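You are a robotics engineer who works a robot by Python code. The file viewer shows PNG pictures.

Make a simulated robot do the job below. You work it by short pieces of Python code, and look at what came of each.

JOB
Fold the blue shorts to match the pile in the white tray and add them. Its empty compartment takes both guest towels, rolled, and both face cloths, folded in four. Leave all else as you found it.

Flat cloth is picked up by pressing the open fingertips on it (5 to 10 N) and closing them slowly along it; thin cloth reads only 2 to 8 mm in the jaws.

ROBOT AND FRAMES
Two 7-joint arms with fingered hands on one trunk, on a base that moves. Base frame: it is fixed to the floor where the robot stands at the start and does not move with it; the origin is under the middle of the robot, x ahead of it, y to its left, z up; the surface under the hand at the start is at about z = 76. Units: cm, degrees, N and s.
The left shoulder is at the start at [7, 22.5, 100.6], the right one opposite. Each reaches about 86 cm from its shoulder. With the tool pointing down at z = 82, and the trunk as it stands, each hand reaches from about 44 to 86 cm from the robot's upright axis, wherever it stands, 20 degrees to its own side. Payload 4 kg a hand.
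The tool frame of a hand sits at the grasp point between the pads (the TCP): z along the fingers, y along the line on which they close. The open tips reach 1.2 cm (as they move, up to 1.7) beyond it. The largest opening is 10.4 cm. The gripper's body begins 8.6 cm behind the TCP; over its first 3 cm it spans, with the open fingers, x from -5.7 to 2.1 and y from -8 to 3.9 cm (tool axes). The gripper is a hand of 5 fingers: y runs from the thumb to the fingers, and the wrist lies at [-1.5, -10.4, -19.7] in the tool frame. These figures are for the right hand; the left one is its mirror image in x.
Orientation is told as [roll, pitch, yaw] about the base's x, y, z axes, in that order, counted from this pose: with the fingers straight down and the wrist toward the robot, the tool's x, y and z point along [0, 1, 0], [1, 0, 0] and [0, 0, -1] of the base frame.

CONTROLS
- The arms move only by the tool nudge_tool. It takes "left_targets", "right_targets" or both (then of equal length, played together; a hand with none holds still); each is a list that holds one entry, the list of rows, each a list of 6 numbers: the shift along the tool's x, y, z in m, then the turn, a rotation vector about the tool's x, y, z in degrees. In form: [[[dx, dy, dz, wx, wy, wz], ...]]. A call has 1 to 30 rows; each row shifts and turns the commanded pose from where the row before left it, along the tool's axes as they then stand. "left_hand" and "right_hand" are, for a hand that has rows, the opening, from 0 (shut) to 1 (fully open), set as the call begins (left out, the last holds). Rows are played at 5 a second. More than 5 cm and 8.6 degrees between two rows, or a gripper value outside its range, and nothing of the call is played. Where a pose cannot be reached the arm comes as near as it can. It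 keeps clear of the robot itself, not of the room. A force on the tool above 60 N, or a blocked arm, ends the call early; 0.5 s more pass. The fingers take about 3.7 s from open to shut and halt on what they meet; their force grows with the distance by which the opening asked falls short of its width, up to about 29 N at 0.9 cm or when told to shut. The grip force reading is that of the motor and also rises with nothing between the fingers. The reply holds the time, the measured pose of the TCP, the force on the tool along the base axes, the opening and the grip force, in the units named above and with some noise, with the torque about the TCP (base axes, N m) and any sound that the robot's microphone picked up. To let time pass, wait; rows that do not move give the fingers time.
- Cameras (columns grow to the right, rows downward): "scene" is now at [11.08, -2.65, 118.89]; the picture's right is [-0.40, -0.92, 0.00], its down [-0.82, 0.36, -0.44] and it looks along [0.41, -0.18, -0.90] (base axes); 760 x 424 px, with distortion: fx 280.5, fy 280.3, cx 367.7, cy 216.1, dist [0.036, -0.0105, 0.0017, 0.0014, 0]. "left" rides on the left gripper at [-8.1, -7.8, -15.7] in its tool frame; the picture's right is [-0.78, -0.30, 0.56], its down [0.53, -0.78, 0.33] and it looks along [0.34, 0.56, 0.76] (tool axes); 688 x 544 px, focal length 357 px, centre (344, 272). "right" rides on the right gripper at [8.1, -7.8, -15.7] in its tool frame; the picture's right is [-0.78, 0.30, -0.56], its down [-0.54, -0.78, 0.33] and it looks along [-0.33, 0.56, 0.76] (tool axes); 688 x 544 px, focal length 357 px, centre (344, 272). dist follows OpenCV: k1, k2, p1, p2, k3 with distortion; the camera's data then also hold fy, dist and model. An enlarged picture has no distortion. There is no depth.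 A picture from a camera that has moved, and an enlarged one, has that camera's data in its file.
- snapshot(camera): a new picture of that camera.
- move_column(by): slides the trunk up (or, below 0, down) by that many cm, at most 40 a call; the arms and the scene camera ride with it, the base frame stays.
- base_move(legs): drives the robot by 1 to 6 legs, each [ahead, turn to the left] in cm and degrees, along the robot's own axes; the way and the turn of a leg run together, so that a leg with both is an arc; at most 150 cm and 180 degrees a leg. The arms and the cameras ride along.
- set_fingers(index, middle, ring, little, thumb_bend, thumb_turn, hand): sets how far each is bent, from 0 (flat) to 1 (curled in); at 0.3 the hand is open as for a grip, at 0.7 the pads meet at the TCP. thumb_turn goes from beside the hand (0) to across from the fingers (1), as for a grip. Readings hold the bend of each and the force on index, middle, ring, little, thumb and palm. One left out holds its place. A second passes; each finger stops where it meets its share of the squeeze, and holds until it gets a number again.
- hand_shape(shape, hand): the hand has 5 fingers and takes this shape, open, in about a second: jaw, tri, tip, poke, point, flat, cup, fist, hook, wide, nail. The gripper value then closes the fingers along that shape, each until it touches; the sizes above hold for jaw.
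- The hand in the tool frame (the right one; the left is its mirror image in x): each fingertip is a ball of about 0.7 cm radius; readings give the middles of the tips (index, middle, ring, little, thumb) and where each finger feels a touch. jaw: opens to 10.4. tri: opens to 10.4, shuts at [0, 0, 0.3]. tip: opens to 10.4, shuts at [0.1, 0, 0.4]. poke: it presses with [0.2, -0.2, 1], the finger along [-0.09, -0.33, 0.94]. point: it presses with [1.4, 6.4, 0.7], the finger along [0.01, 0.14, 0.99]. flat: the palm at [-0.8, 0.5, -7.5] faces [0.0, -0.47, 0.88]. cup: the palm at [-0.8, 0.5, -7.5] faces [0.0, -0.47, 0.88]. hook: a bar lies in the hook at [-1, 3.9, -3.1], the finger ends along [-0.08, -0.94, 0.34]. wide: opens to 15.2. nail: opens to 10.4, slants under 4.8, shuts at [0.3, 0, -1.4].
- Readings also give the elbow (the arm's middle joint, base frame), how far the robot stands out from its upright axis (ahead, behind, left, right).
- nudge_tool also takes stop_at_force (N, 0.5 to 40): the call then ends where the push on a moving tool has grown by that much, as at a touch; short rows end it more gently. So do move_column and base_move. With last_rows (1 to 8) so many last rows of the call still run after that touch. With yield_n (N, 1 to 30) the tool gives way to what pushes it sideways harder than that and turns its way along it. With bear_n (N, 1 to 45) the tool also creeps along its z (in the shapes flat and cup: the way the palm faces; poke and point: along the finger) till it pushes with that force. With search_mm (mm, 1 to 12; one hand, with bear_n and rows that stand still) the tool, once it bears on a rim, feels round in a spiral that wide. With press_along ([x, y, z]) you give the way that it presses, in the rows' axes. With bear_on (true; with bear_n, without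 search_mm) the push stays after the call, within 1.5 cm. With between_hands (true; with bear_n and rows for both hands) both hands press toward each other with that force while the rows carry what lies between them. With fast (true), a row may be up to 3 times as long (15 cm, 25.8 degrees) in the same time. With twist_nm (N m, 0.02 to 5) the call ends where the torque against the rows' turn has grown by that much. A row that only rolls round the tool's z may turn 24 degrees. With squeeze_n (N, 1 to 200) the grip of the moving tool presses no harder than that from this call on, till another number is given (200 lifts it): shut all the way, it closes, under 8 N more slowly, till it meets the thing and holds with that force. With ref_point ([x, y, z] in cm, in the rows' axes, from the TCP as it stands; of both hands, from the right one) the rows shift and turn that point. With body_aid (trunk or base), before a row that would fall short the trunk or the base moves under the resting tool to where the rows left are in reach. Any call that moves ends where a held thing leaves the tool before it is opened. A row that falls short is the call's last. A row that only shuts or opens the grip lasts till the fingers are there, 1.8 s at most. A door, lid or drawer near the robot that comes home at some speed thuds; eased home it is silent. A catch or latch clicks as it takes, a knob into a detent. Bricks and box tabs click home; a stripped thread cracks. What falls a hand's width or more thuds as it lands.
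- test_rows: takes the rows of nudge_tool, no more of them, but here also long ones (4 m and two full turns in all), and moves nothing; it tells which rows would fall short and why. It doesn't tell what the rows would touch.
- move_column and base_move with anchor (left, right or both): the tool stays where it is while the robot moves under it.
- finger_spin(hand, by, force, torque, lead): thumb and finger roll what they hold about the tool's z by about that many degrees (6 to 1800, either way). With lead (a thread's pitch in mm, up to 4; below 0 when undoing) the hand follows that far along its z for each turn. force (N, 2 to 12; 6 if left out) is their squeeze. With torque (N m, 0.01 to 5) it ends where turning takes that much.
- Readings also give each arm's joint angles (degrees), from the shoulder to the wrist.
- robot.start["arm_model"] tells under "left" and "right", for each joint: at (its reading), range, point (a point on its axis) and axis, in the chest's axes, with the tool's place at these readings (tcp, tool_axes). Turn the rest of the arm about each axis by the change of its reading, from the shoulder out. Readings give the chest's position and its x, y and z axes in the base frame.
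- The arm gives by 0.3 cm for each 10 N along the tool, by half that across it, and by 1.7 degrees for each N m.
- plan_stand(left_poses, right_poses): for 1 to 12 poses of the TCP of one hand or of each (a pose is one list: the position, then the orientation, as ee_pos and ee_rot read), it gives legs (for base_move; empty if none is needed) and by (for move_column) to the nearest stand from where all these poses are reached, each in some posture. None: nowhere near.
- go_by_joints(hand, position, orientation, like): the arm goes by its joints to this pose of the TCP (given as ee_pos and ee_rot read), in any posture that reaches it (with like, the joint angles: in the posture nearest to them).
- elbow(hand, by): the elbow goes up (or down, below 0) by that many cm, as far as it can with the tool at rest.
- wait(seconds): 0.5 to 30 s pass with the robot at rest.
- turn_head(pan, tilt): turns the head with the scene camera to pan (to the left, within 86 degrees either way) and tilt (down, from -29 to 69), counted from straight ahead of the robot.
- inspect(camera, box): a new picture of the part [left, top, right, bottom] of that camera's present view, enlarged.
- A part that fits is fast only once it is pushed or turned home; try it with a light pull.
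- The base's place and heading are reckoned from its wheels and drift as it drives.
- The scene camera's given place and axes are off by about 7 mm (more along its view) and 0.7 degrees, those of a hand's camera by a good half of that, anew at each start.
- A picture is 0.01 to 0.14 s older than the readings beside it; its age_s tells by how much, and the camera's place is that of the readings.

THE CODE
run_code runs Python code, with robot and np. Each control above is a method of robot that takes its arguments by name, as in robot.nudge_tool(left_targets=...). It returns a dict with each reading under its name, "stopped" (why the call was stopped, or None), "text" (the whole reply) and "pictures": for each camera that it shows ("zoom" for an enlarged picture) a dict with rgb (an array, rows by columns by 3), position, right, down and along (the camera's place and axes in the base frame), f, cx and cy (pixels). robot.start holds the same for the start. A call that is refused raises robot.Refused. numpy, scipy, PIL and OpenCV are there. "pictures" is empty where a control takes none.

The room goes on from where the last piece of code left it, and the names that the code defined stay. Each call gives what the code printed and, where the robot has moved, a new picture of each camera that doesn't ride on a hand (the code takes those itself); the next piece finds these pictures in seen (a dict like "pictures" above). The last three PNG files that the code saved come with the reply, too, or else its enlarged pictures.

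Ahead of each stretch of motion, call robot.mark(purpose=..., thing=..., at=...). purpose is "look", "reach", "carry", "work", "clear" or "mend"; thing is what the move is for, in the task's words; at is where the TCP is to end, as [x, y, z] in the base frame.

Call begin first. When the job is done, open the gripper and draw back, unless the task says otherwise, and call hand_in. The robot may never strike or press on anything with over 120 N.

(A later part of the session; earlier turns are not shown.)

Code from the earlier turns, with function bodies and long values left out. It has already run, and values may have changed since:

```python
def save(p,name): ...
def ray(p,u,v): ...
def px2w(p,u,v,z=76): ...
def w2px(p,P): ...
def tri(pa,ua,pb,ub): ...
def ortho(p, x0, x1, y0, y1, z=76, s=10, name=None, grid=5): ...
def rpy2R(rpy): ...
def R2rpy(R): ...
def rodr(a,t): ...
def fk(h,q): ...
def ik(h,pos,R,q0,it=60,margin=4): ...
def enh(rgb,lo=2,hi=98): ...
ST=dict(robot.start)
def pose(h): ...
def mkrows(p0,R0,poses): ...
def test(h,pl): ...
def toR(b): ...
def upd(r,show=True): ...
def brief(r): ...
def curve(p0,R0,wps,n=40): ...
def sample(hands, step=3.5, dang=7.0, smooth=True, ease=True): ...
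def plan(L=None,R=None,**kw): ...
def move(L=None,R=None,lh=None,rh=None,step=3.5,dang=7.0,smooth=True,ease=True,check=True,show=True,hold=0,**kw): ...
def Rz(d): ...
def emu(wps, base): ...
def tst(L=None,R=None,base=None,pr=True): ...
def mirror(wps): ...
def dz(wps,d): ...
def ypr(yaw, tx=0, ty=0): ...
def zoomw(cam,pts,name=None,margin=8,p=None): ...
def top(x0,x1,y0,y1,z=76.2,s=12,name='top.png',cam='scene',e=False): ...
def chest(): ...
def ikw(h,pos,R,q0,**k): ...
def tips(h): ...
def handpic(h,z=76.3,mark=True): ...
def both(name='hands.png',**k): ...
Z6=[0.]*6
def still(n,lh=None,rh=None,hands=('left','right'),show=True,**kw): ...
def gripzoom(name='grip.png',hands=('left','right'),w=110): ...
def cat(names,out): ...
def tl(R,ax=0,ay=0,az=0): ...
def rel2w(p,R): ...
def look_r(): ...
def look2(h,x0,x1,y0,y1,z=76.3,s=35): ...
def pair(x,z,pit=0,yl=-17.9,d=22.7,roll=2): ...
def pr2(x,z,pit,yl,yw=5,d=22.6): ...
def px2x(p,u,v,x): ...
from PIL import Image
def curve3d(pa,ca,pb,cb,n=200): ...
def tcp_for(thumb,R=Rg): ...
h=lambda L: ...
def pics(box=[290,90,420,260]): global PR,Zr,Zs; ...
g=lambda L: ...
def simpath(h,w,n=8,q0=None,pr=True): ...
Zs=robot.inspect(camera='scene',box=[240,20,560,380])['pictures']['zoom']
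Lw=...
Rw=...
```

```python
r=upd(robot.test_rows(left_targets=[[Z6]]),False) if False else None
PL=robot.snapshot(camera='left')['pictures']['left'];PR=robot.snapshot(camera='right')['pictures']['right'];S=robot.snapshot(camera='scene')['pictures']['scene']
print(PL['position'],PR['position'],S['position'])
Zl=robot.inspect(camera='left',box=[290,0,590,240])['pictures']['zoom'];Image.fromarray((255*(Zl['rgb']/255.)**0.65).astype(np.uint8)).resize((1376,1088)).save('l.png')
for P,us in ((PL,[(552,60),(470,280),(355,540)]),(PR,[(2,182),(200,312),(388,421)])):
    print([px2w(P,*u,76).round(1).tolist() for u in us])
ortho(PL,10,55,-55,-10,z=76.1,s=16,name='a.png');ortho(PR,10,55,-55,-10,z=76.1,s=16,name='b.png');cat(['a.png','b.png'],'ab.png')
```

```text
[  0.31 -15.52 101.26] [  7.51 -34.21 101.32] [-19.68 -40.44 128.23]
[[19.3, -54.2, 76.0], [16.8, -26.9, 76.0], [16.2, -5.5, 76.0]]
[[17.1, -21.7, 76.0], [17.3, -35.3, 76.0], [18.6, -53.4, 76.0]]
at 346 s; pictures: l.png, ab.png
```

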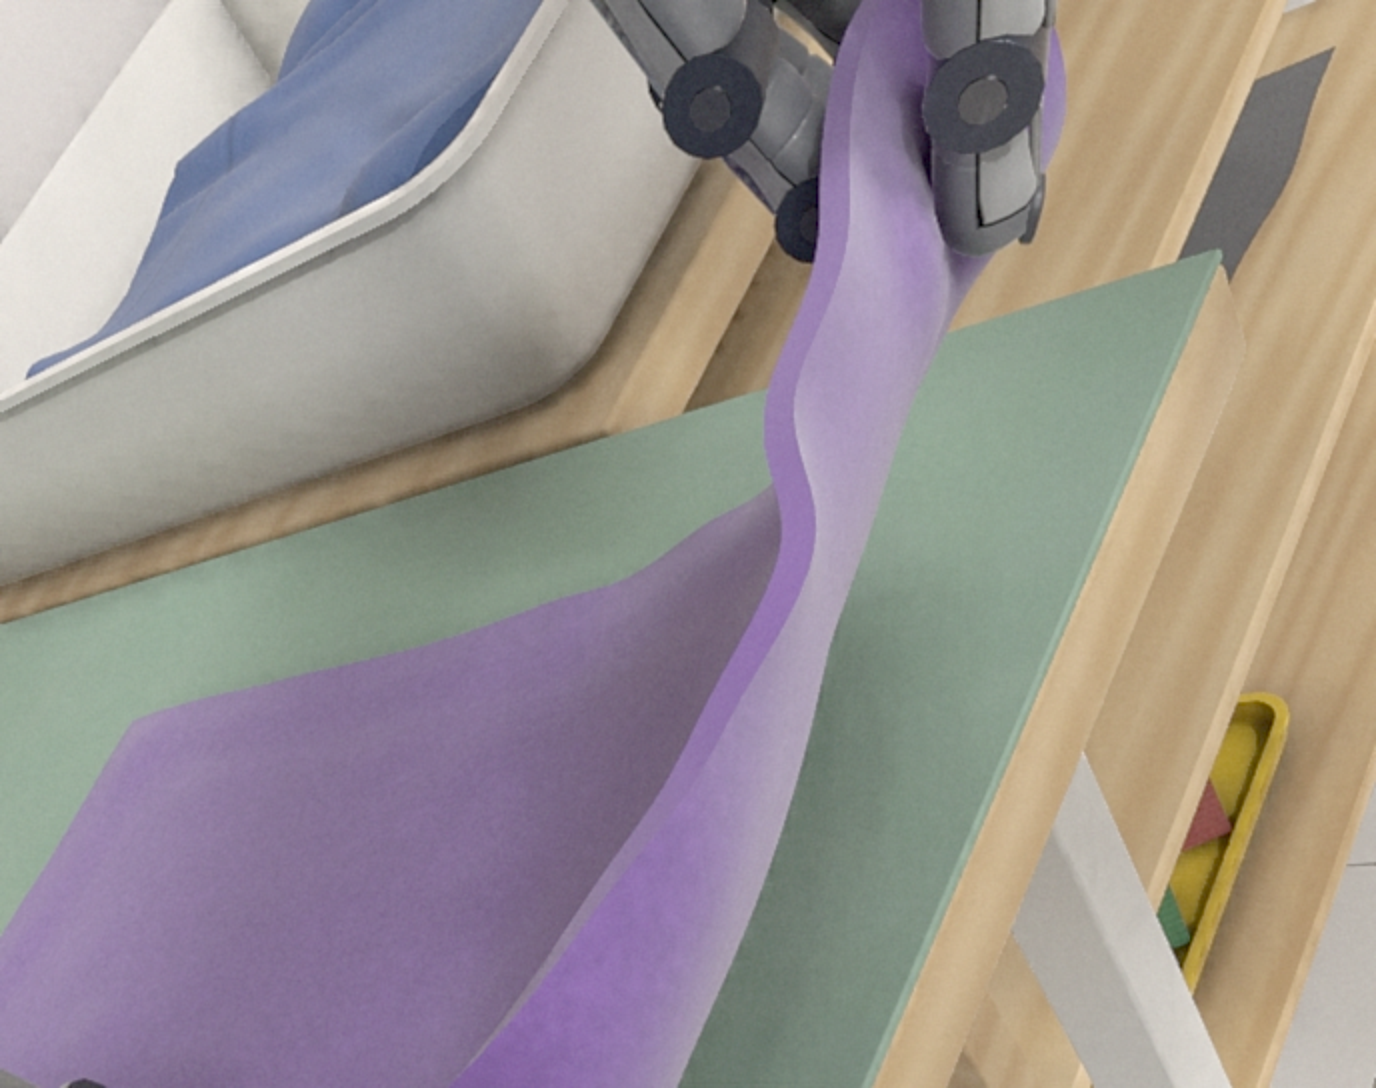

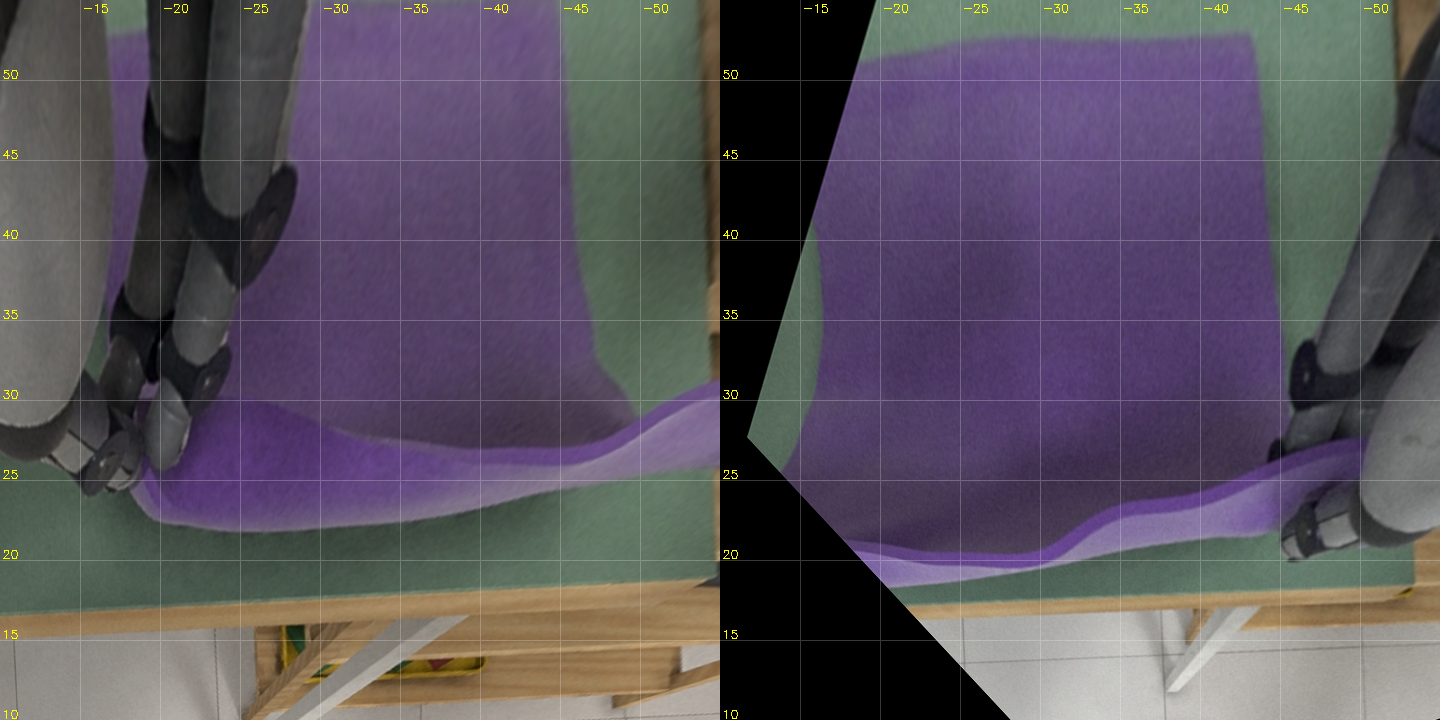

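```python
Zb=robot.inspect(camera='scene',box=[115,75,245,150])['pictures']['zoom'];Image.fromarray((255*(Zb['rgb']/255.)**0.9).astype(np.uint8)).resize((1520,844)).save('z3.png')
print(Zb['f'],Zb['position'])
```

```text
1583.0 [-19.68 -40.44 128.23]
at 346 s; pictures: z3.png
```

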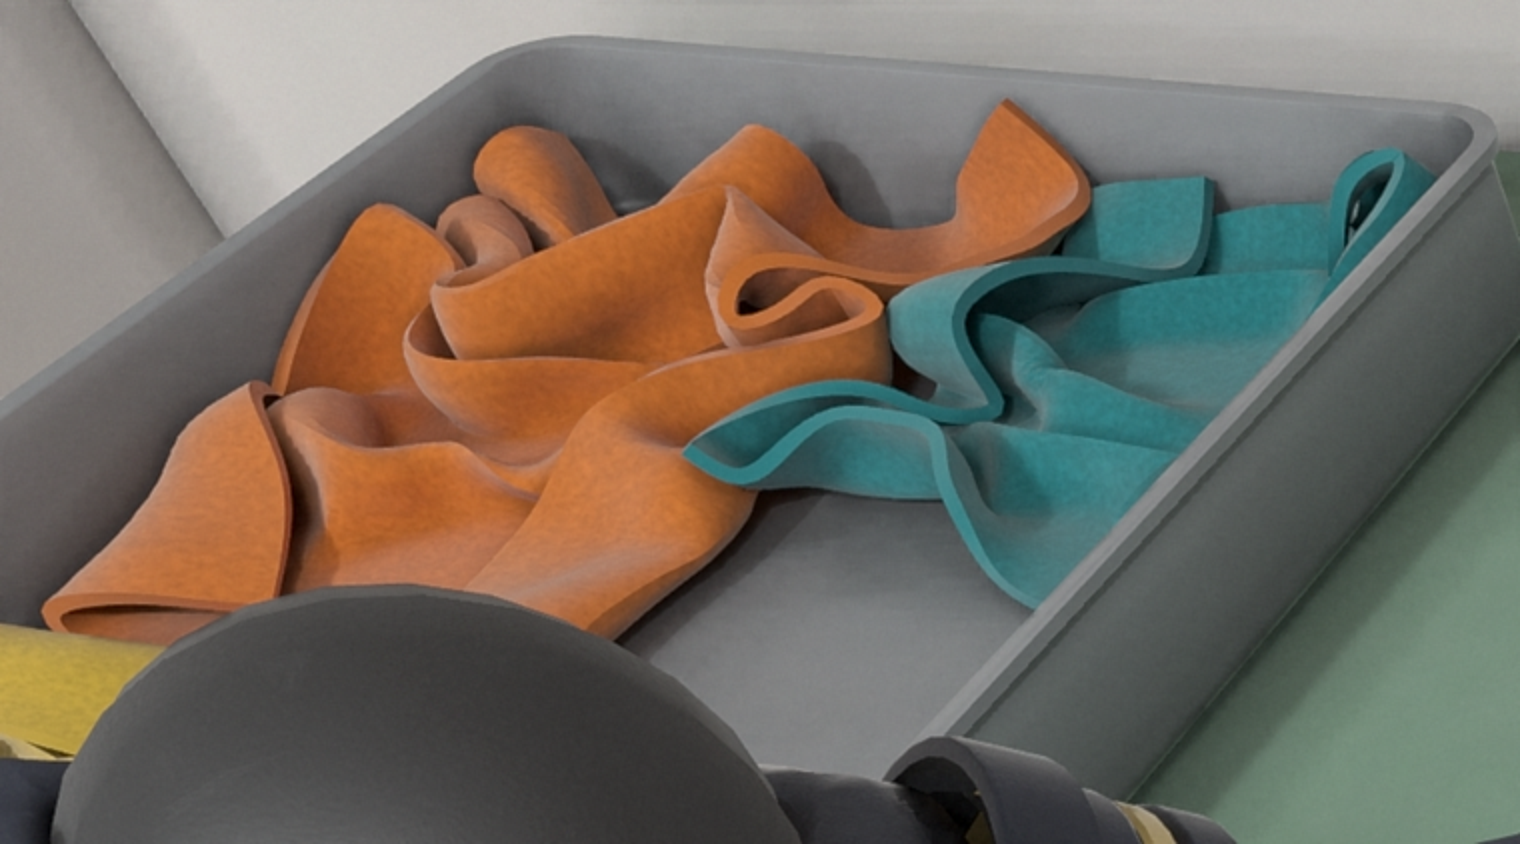

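```python
Lw=[([9.0,-16.95,81.0],[0,-12,-40]),([11.5,-16.9,82.6],[0,-4,-38]),([17.3,-16.8,81.2],[0,6,-36]),([20.8,-16.7,78.1],[0,12,-35])]
Rw=[([13.0,-41.3,80.4],[0,0,4]),([14.0,-41.4,81.0],[0,14,3]),([16.8,-41.4,80.0],[0,31,2]),([18.4,-41.3,78.2],[0,42,2])]
tst(L=Lw,R=Rw);simpath('right',Rw)
robot.mark(purpose='work',thing='start the roll of the purple guest towel',at=Rw[-1][0])
r=move(L=Lw,R=Rw,step=1.3,dang=4)
print(ST['left_joint angles'],ST['right_joint angles'])
Z=top(5,60,-56,-4,z=76.3,s=14)
PL,PR=both(mark=False)
```

```text
every row is in reach
[  90.1   20.5 -105.7  119.2   45.4  -83.3  104. ] 0.01 elbow [  6.6 -73.4 107.7]
[  90.8   21.  -100.8  108.9   63.9  -79.2   90.9] 0.03 elbow [  6.5 -73.7 108.3]
[ 87.8  17.3 -97.4  88.1  82.4 -80.   71.6] 0.0 elbow [  7.  -71.5 106.7]
[ 84.1  11.9 -96.   71.   91.2 -83.9  58.7] 0.03 elbow [  7.3 -68.5 104.6]
t 350.8 stopped: None base [-32.75, -42.19, 1.8] chest z 108.18
  L [20.87, -16.69, 78.09] [0.0, 11.6, -35.2] F [2.6, 1.8, 5.2] open 0.56 grip 9.4 [0.0, 0.1, 0.0, 0.0, 0.0, 0.1]
  R [18.44, -41.32, 78.15] [0.1, 42.0, 1.9] F [0.3, -1.2, 0.4] open 0.0 grip 9.9 [0.0, 0.0, 0.0, 0.1, 0.0, 0.0]
  > left joints allow a turn about the tool's z of: [160.0, -180.0]
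  > right joints allow a turn about the tool's z of: [70.0, -100.0]
[55.3, 51.9, -57.9, 99.1, 68.6, -71.1, 3.5] [83.7, 12.1, -95.3, 71.1, 90.6, -84.2, 58.9]
at 351 s; pictures: scene, top.png, hands.png
```

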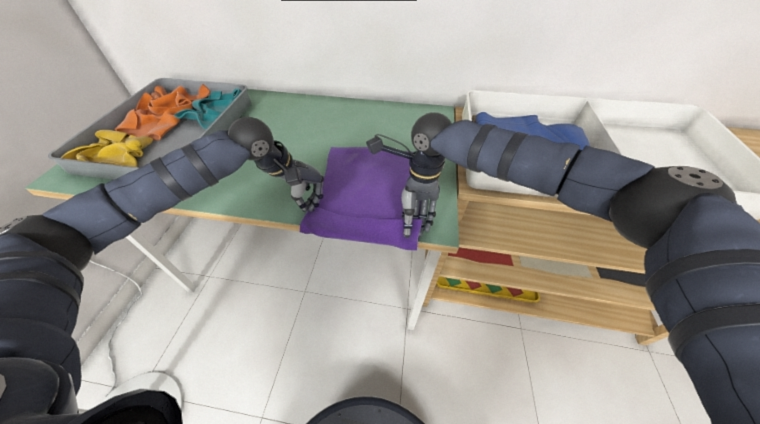

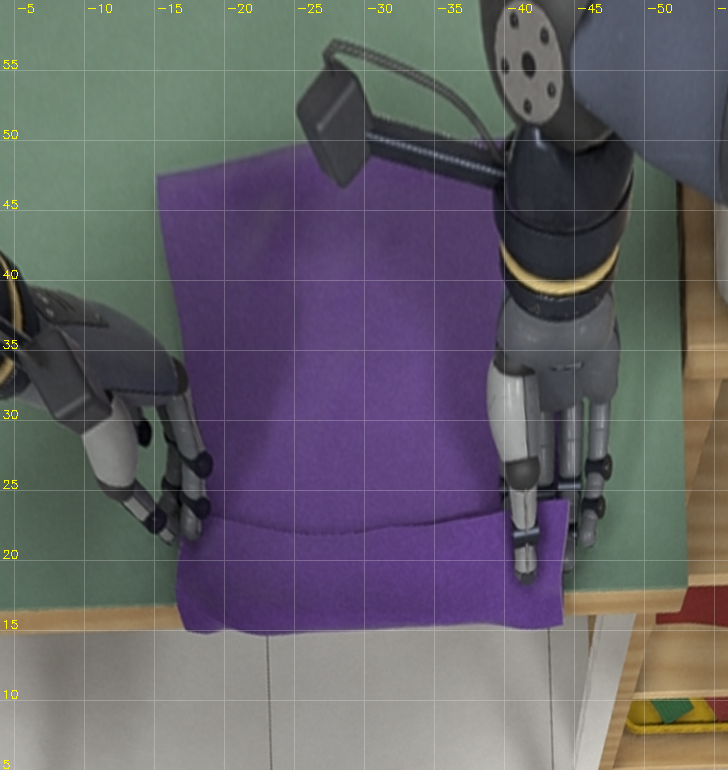

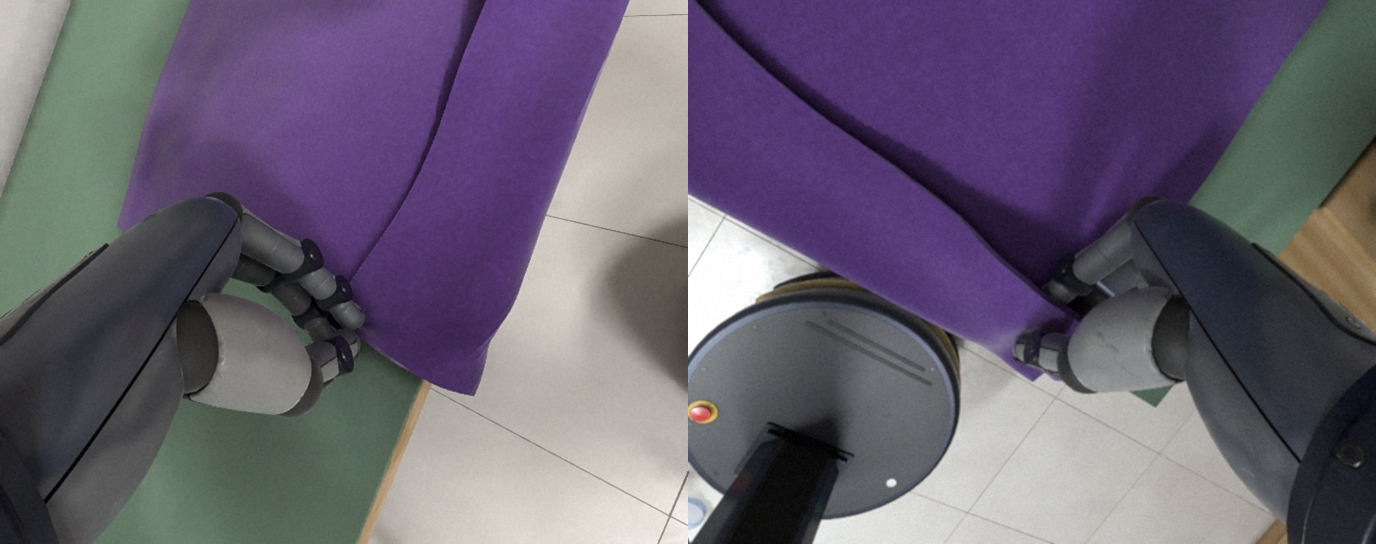

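```python
xe=lambda y:17.1-0.037*(y+30)
def HR(h,phi,lean=14,yaw=2.0): return Rz(yaw)@ypr(0,lean if h=='right' else -lean,-phi)
yl,yr=-22.2,-38.4
Lw=[([20.3,-15.6,80.5],[0,8,-33]),([17,-17,84.5],rpy2R([-6,-12,-20])),([11.5,-21,82],HR('left',45)),([10.8,yl,78.2],HR('left',63)),([xe(yl)-3,yl,77.5],HR('left',65))]
simpath('left',Lw+[([17,yl,82],HR('left',20)),([20,yl,82],HR('left',-15)),([22,yl,79],HR('left',-42))])
print();simpath('right',[([22,-41,82],HR('right',-35,5)),([17,-40,86],HR('right',5,10)),([11.5,yr,82],HR('right',45)),([xe(yr),yr,77.5],HR('right',65)),([17,yr,82],HR('right',20)),([20,yr,82],HR('right',-15)),([22,yr,79],HR('right',-42))])
tst(L=Lw)
```

```text
[ 54.7  56.4 -55.5 103.5  69.8 -69.1   5.8] 0.0 elbow [-10.5   7.5  97.8]
[ 41.1  71.8 -48.1 123.7  56.7 -46.7  33.1] 0.0 elbow [-18.6  11.6 100.2]
[ -9.2  61.5 -33.7 137.8 -44.4 -45.2  98.2] 0.0 elbow [-28.3   8.9  91.4]
[-16.7  48.6 -35.8 121.9 -95.5 -43.5 127.9] 0.0 elbow [-32.1   4.3  86. ]
[-11.1  45.8 -36.9 116.  -98.2 -42.1 131.4] 0.01 elbow [-30.1   3.2  84.4]
[ 25.2  58.3 -42.9 131.9  15.3 -59.3  69.8] 0.0 elbow [-18.    8.   92.1]
[ 50.2  45.6 -46.5 106.5  58.3 -84.6  52.4] 0.0 elbow [-7.7  3.5 93.8]
[ 59.9  31.4 -51.1  73.1  70.6 -99.3  41.1] 0.0 elbow [-1.2 -3.  94.7]

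[ 87.   14.1 -92.9  72.   88.8 -81.1  60.5] 0.0 elbow [  7.4 -69.7 106.4]
[  92.8   25.2 -100.5  118.7   44.   -77.2  104.8] 0.0 elbow [  5.8 -75.9 109.3]
[  78.9   11.9 -126.5  126.7  -17.8 -108.8  126.6] 0.0 elbow [  6.7 -68.9 100.8]
[  72.6    6.6 -137.7  102.5  -35.9 -109.8  134.7] 0.0 elbow [  5.8 -66.1  96.9]
[  89.8   20.7 -114.1  121.6   16.4  -79.4  122.9] 0.0 elbow [  6.5 -73.6 107.3]
[  95.3   20.9 -106.    97.8   71.4  -59.8   90.1] 0.0 elbow [  6.5 -73.6 110.6]
[  86.5   10.9 -100.1   63.4  102.3  -72.8   58.5] 0.0 elbow [  7.6 -67.9 105.9]
every row is in reach
at 351 s; pictures: scene
```

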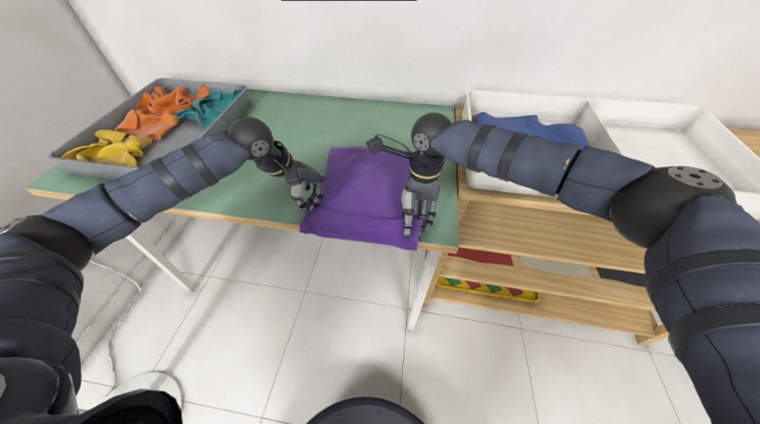

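```python
robot.mark(purpose='reach',thing='fold of the purple guest towel',at=[xe(yl),yl,77.4])
still(2,lh=0.2,hands=('left',),squeeze_n=200,show=False)
r=move(L=Lw,lh=0.42,step=2.0,dang=7.5)
print(ST['left_joint angles'],tips('left').round(1))
Z=top(5,60,-56,-4,z=76.3,s=14)
PL,PR=both(mark=False)
```

```text
t 356.1 stopped: None base [-32.75, -42.19, 1.8] chest z 108.19
  L [13.73, -22.25, 77.46] [-13.9, -64.6, 2.1] F [-0.4, -2.7, 1.4] open 4.38 grip 0.2 [0.1, 0.0, 0.0, 0.0, 0.0, 0.0]
  R [18.45, -41.32, 78.13] [0.1, 41.9, 1.8] F [0.7, -1.1, -0.1] open 0.0 grip 9.5 [0.0, 0.0, 0.1, 0.0, 0.0, 0.1]
  > left joints allow a turn about the tool's z of: [100.0, -140.0]
[-8.8, 47.9, -40.7, 116.4, -95.4, -45.0, 130.0] [[ 15.2 -23.2  80. ]
 [ 15.4 -21.4  79.8]
 [  9.  -18.6  78.9]
 [  8.5 -17.4  79. ]
 [ 12.7 -22.4  74.6]]
at 356 s; pictures: scene, top.png, hands.png
```

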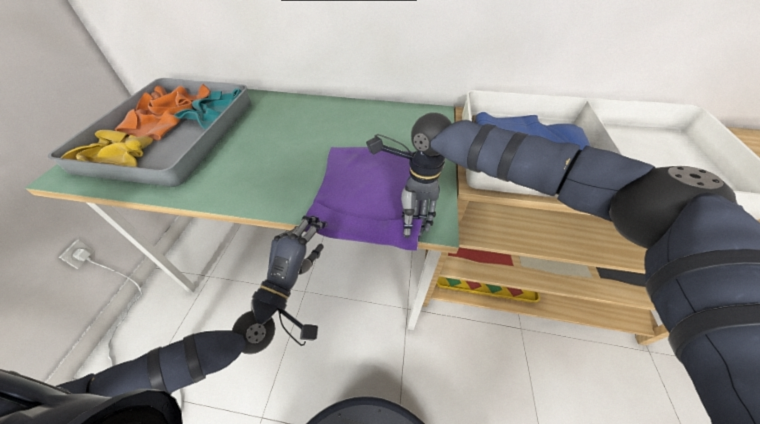

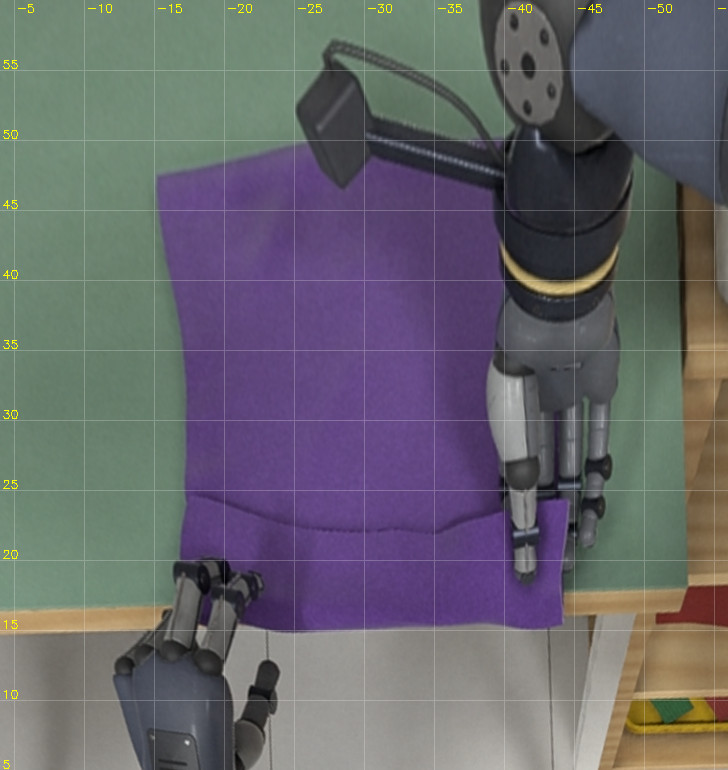

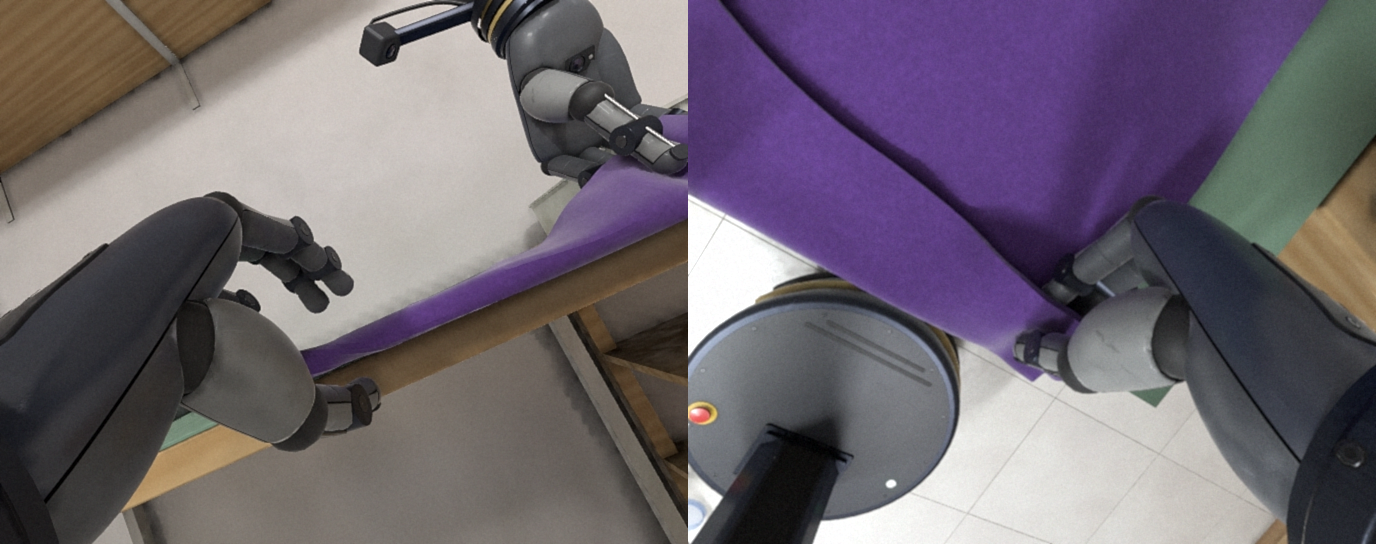

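```python
robot.mark(purpose='reach',thing='fold of the purple guest towel',at=[xe(yr),yr,77.4])
pl,Rl=pose('left')
r=move(R=[([18.9,-41.4,78.9],[0,42,2])],rh=0.17,squeeze_n=200,step=0.3,show=False)
Rw=[([23.3,-41.6,79.8],[0,40,2]),([24,-41.2,83.5],HR('right',-25,4)),([17.5,-40,85.5],HR('right',10,10)),([12.0,yr,82],HR('right',45)),([11.6,yr,78.3],HR('right',62)),([xe(yr)-3,yr,77.4],HR('right',65))]
r=move(R=Rw,rh=0.2,step=2.2,dang=8)
print(ST['right_joint angles'],tips('right').round(1))
Z=top(5,60,-56,-4,z=76.6,s=14)
PL,PR=both(mark=False)
```

```text
t 361.4 stopped: None base [-32.75, -42.19, 1.8] chest z 108.21
  L [13.77, -22.23, 77.42] [-13.8, -64.6, 2.1] F [-0.2, -2.7, 1.8] open 4.38 grip 0.1 [0.1, 0.1, 0.1, 0.1, 0.0, 0.0]
  R [14.4, -38.46, 77.42] [13.7, -64.6, 2.0] F [-1.6, 1.3, 2.5] open 2.14 grip 0.1 [0.0, 0.0, 0.1, 0.0, 0.0, 0.0]
  > right joints allow a turn about the tool's z of: [120.0, -180.0]
[61.8, 14.1, -126.9, 106.0, -49.7, -105.6, 122.0] [[ 15.3 -37.7  78.8]
 [ 15.8 -39.4  78.8]
 [ 15.9 -41.   78.8]
 [ 15.3 -42.9  79.3]
 [ 13.9 -38.4  75.7]]
at 361 s; pictures: scene, top.png, hands.png
```

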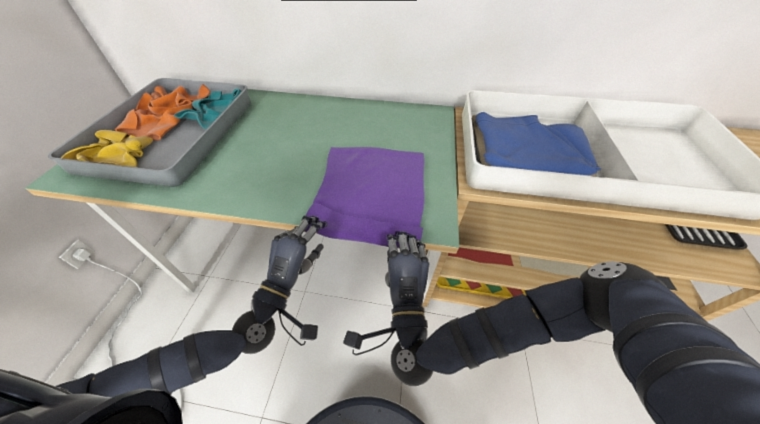

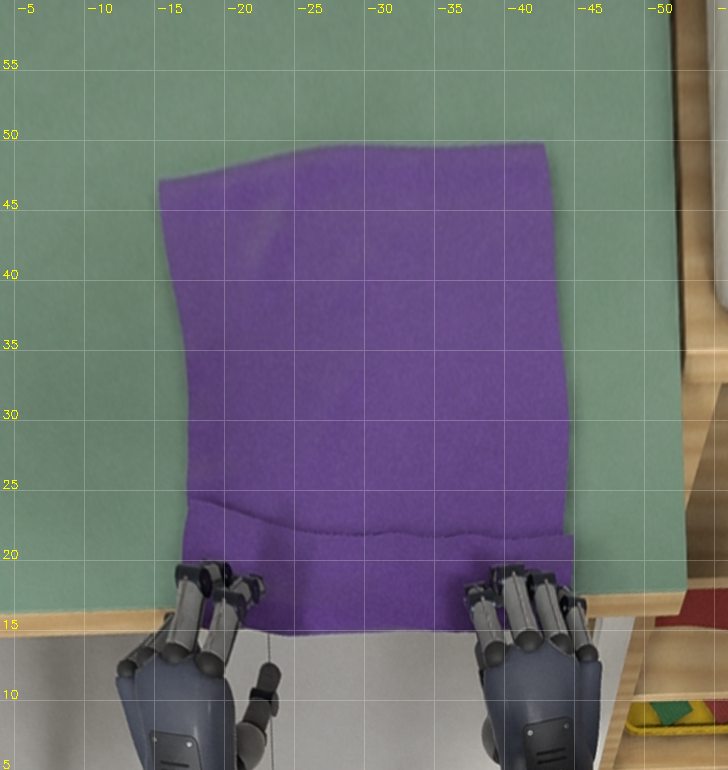

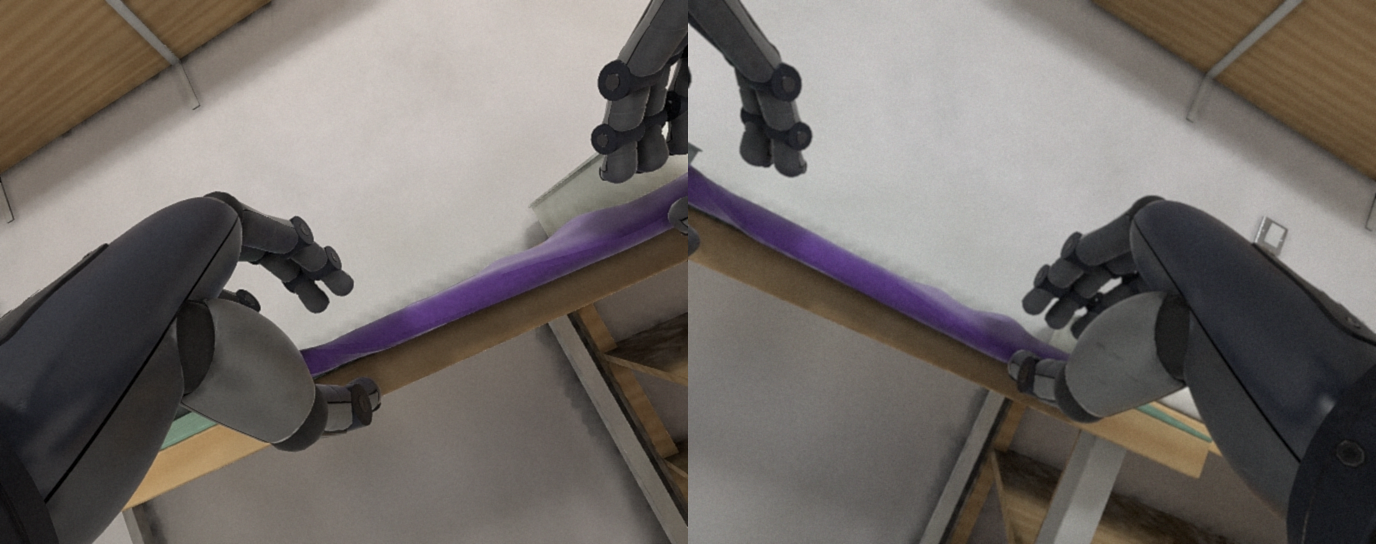

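```python
def LR(rows,yl=yl,yr=yr,dl=0,dr=0,lean=14):
    # rows: (x rel. to table edge, z, phi)
    return dict(L=[([xe(yl)+x+dl,yl,z],HR('left',p,lean)) for x,z,p in rows],R=[([xe(yr)+x+dr,yr,z],HR('right',p,lean)) for x,z,p in rows])
r=move(**LR([(-2.7,77.2,65),(-0.15,77.25,65)]),rh=0.42,lh=0.42,step=0.6,show=False)
print(tips('left')[[0,4]].round(1),tips('right')[[0,4]].round(1))
PL,PR=both(name='h0.png',mark=False)
r=move(**LR([(-0.65,77.3,65)]),rh=0.0,lh=0.0,step=0.075,ease=False,squeeze_n=10,hold=2)
print(ST['left_fingertips'],ST['right_fingertips'])
Z=top(5,60,-56,-4,z=76.6,s=14)
PL,PR=both(mark=False)
```

```text
[[ 18.1 -23.2  79.7]
 [ 15.7 -22.4  74.3]] [[ 18.6 -37.6  79.8]
 [ 16.3 -38.3  74.4]]
t 367.0 stopped: None base [-32.75, -42.19, 1.8] chest z 108.22
  L [16.24, -22.22, 77.42] [-13.9, -65.5, 2.3] F [1.6, -4.0, 5.7] open 0.0 grip 9.8 [0.0, 0.1, 0.0, 0.0, 0.1, 0.0]
  R [16.83, -38.35, 77.38] [13.7, -65.3, 2.3] F [1.9, 1.5, 4.3] open 0.0 grip 10.2 [0.0, 0.1, 0.1, 0.0, 0.0, 0.1]
  > left joints allow a turn about the tool's z of: [270.0, -140.0]
  > right joints allow a turn about the tool's z of: [120.0, -190.0]
[[-0.86, 0.26, 0.33], [0.84, 0.37, 0.36], [2.44, -0.4, -6.65], [3.7, -0.47, -7.16], [0.01, -1.3, 0.42]] [[0.53, 0.21, 0.41], [-1.2, 0.27, 0.47], [-2.75, 0.22, 0.07], [-4.33, 0.23, -1.13], [-0.03, -1.78, 0.32]]
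at 367 s; pictures: scene, h0.png, top.png, hands.png
```

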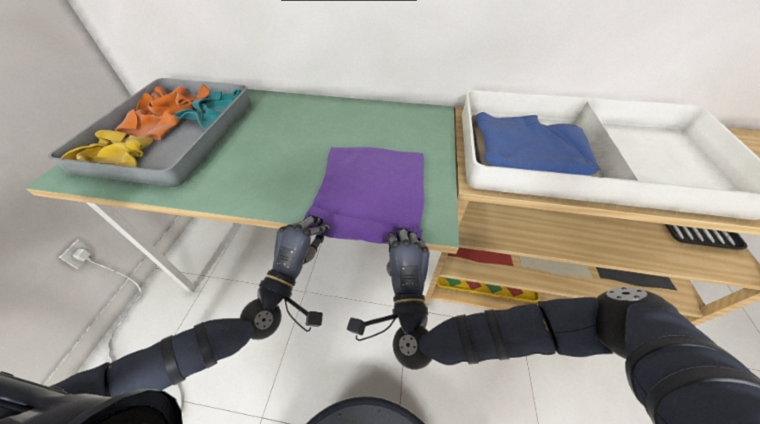

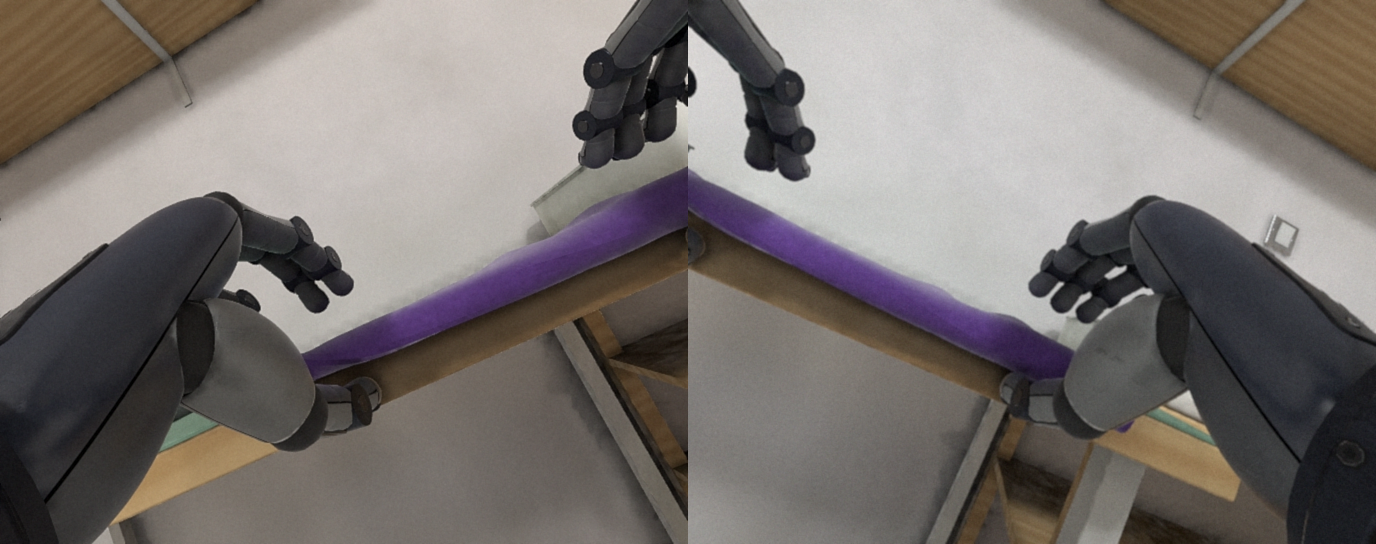

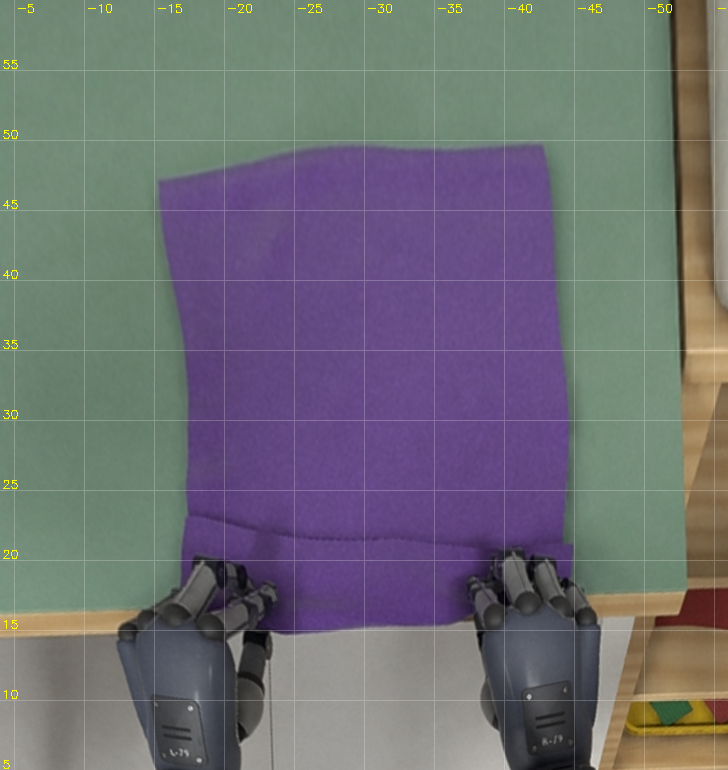

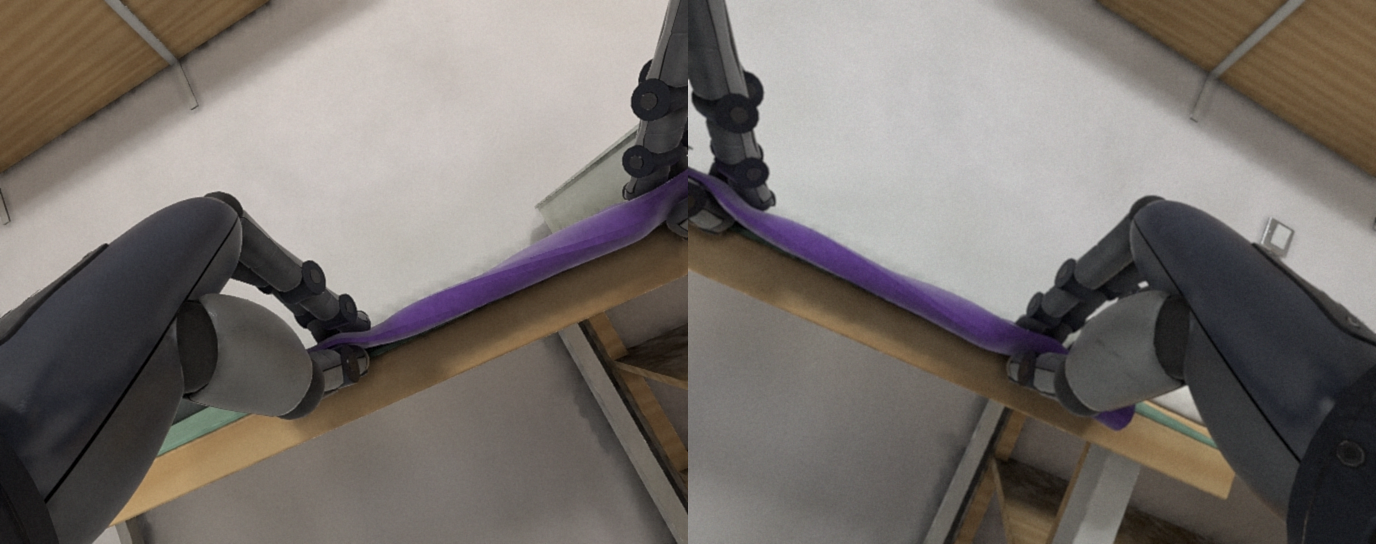

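```python
def flip(path,dr=None):
    W=LR(path)
    if dr is not None:
        for w,d in zip(W['R'],dr): w[0][0]+=d
    return W
robot.mark(purpose='work',thing='roll the purple guest towel',at=[xe(yr)+1.2,yr,78.6])
r=move(**flip([(-2.6,78.4,58),(-5.4,79.2,42)],[-.1,-.3]),step=1.0,dang=5,show=False)
print(ST['left_fingertips'],ST['right_fingertips'])
PL,PR=both(name='h0.png',mark=False)
r=move(**flip([(-4.2,80.6,14),(-1.2,80.6,-20),(1.0,78.7,-42)],[-.15,.1,.3]),step=1.2,dang=6.5)
print(ST['left_fingertips'],ST['right_fingertips'],ST['left_joint angles'],ST['right_joint angles'])
Z=top(5,60,-56,-4,z=76.6,s=14)
PL,PR=both(mark=False)
```

```text
[[-1.05, 0.24, 0.37], [0.86, 0.32, 0.42], [2.57, -0.53, -6.25], [3.61, -0.59, -6.87], [-0.03, -1.4, 0.42]] [[0.54, 0.12, 0.38], [-1.15, 0.11, 0.38], [-2.79, -0.04, -0.02], [-4.33, 0.23, -1.13], [-0.03, -1.78, 0.32]]
t 372.2 stopped: None base [-32.75, -42.19, 1.8] chest z 108.14
  L [17.75, -22.2, 78.72] [-13.8, 42.3, 2.2] F [3.2, 0.0, 5.7] open 0.0 grip 4.3 [0.0, 0.1, 0.1, 0.0, 0.0, 0.1]
  R [18.68, -38.37, 78.75] [14.1, 42.1, 2.0] F [-0.2, -1.0, 0.0] open 0.0 grip 9.8 [0.0, 0.0, 0.0, 0.1, 0.1, 0.0]
  > left joints allow a turn about the tool's z of: [100.0, -100.0]
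  > right joints allow a turn about the tool's z of: [70.0, -110.0]
[[-0.85, 0.18, 0.35], [0.91, 0.23, 0.29], [2.52, -0.49, -6.4], [3.75, -0.7, -6.92], [0.11, -1.45, 0.42]] [[0.43, -0.04, 0.35], [-1.14, 0.0, 0.34], [-2.79, -0.04, -0.02], [-4.33, 0.23, -1.13], [-0.03, -1.78, 0.32]] [54.5, 36.4, -48.9, 85.4, 71.6, -100.7, 46.9] [68.7, 13.3, -71.2, 74.0, 76.0, -89.7, 64.9]
at 372 s; pictures: scene, h0.png, top.png, hands.png
```

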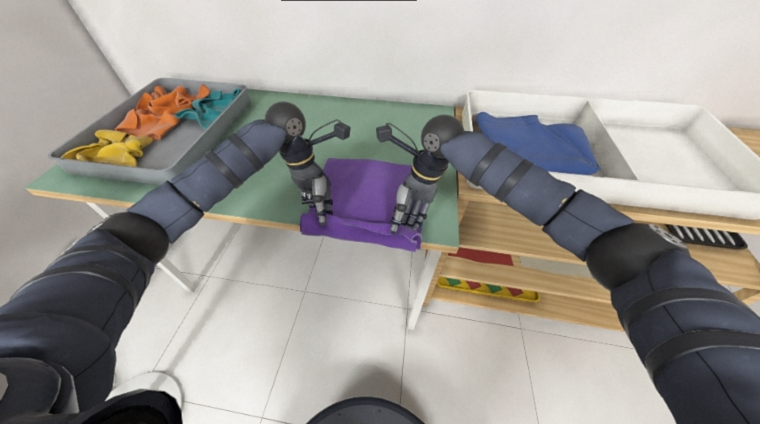

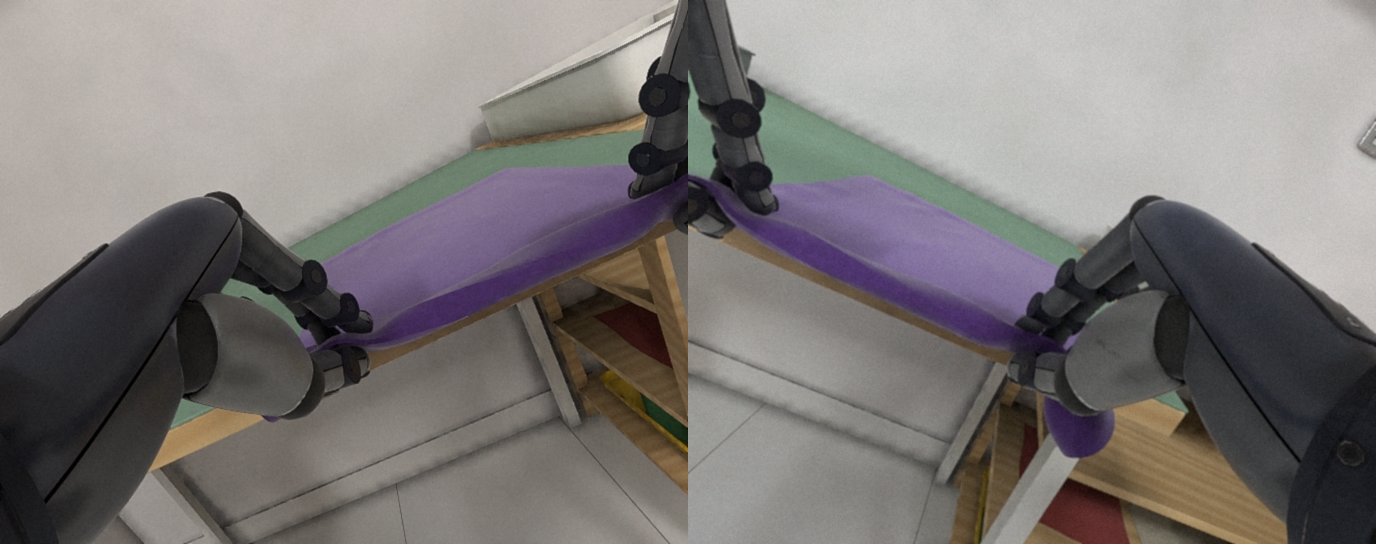

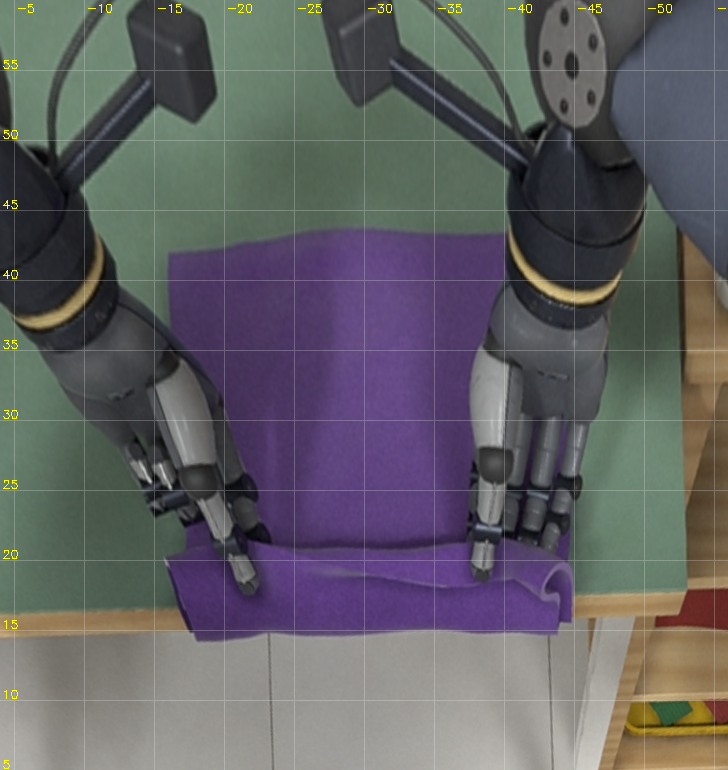

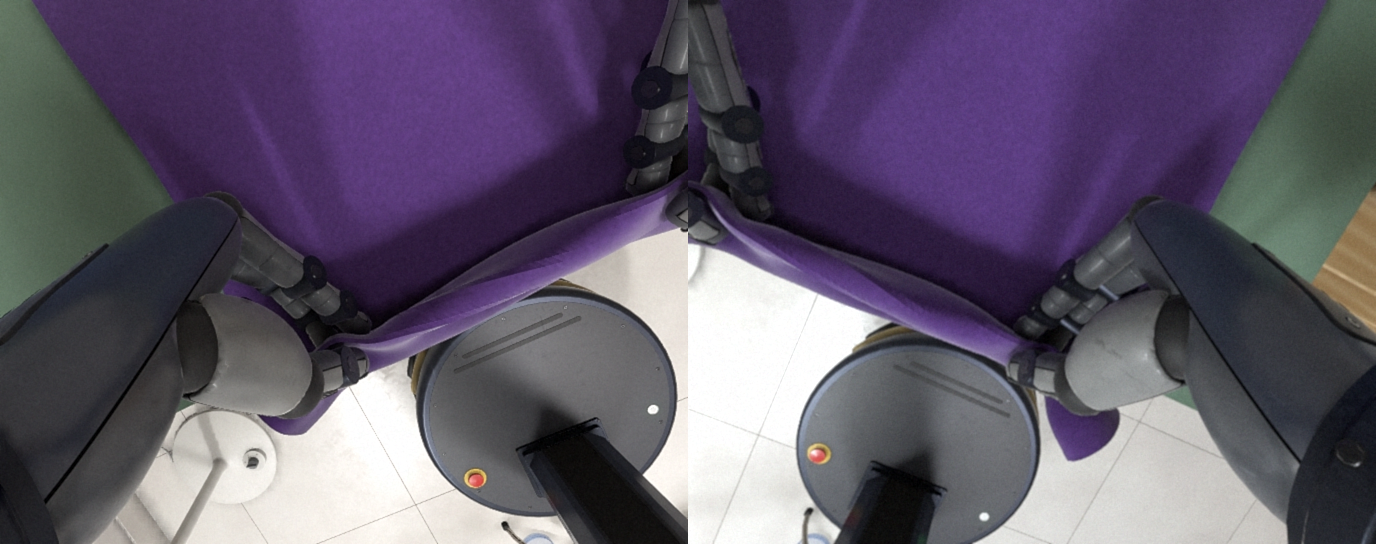

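```python
robot.mark(purpose='reach',thing='fold of the purple guest towel',at=[xe(yr),yr,77.5])
r=move(**flip([(1.5,79.0,-42)],[.3]),rh=0.2,lh=0.2,squeeze_n=200,step=0.2,ease=False,show=False)
r=move(**LR([(5.2,79.4,-41),(6.0,83.0,-27),(0.5,85,8),(-4.8,82.5,42),(-6.0,78.6,61),(-3.6,77.4,65)]),lh=0.47,rh=0.47,step=2.2,dang=8)
print(ST['left_joint angles'],ST['right_joint angles'])
Z=top(8,48,-50,-10,z=77,s=20)
PL,PR=both(mark=False)
Zs=zoomw('scene',[[12,-14,76],[12,-47,76],[26,-14,79],[26,-47,79]]);Image.fromarray((255*(Zs['rgb']/255.)**0.65).astype(np.uint8)).resize((1520,844)).save('z3.png')
```

```text
t 377.4 stopped: None base [-32.75, -42.19, 1.8] chest z 108.18
  L [13.28, -22.25, 77.37] [-13.6, -65.1, 1.7] F [-0.3, -3.0, 4.1] open 4.93 grip 0.2 [0.0, 0.1, 0.0, 0.1, 0.1, 0.0]
  R [13.92, -38.46, 77.3] [13.2, -65.1, 2.9] F [-1.5, -0.6, 2.2] open 4.87 grip 0.1 [0.1, 0.1, 0.1, 0.1, 0.0, 0.0]
  > left joints allow a turn about the tool's z of: [100.0, -140.0]
  > right joints allow a turn about the tool's z of: [120.0, -180.0]
[-8.9, 48.6, -41.6, 116.4, -96.5, -46.3, 130.9] [50.1, 20.4, -113.8, 106.2, -61.3, -95.0, 114.1]
at 377 s; pictures: scene, top.png, hands.png, z3.png
```

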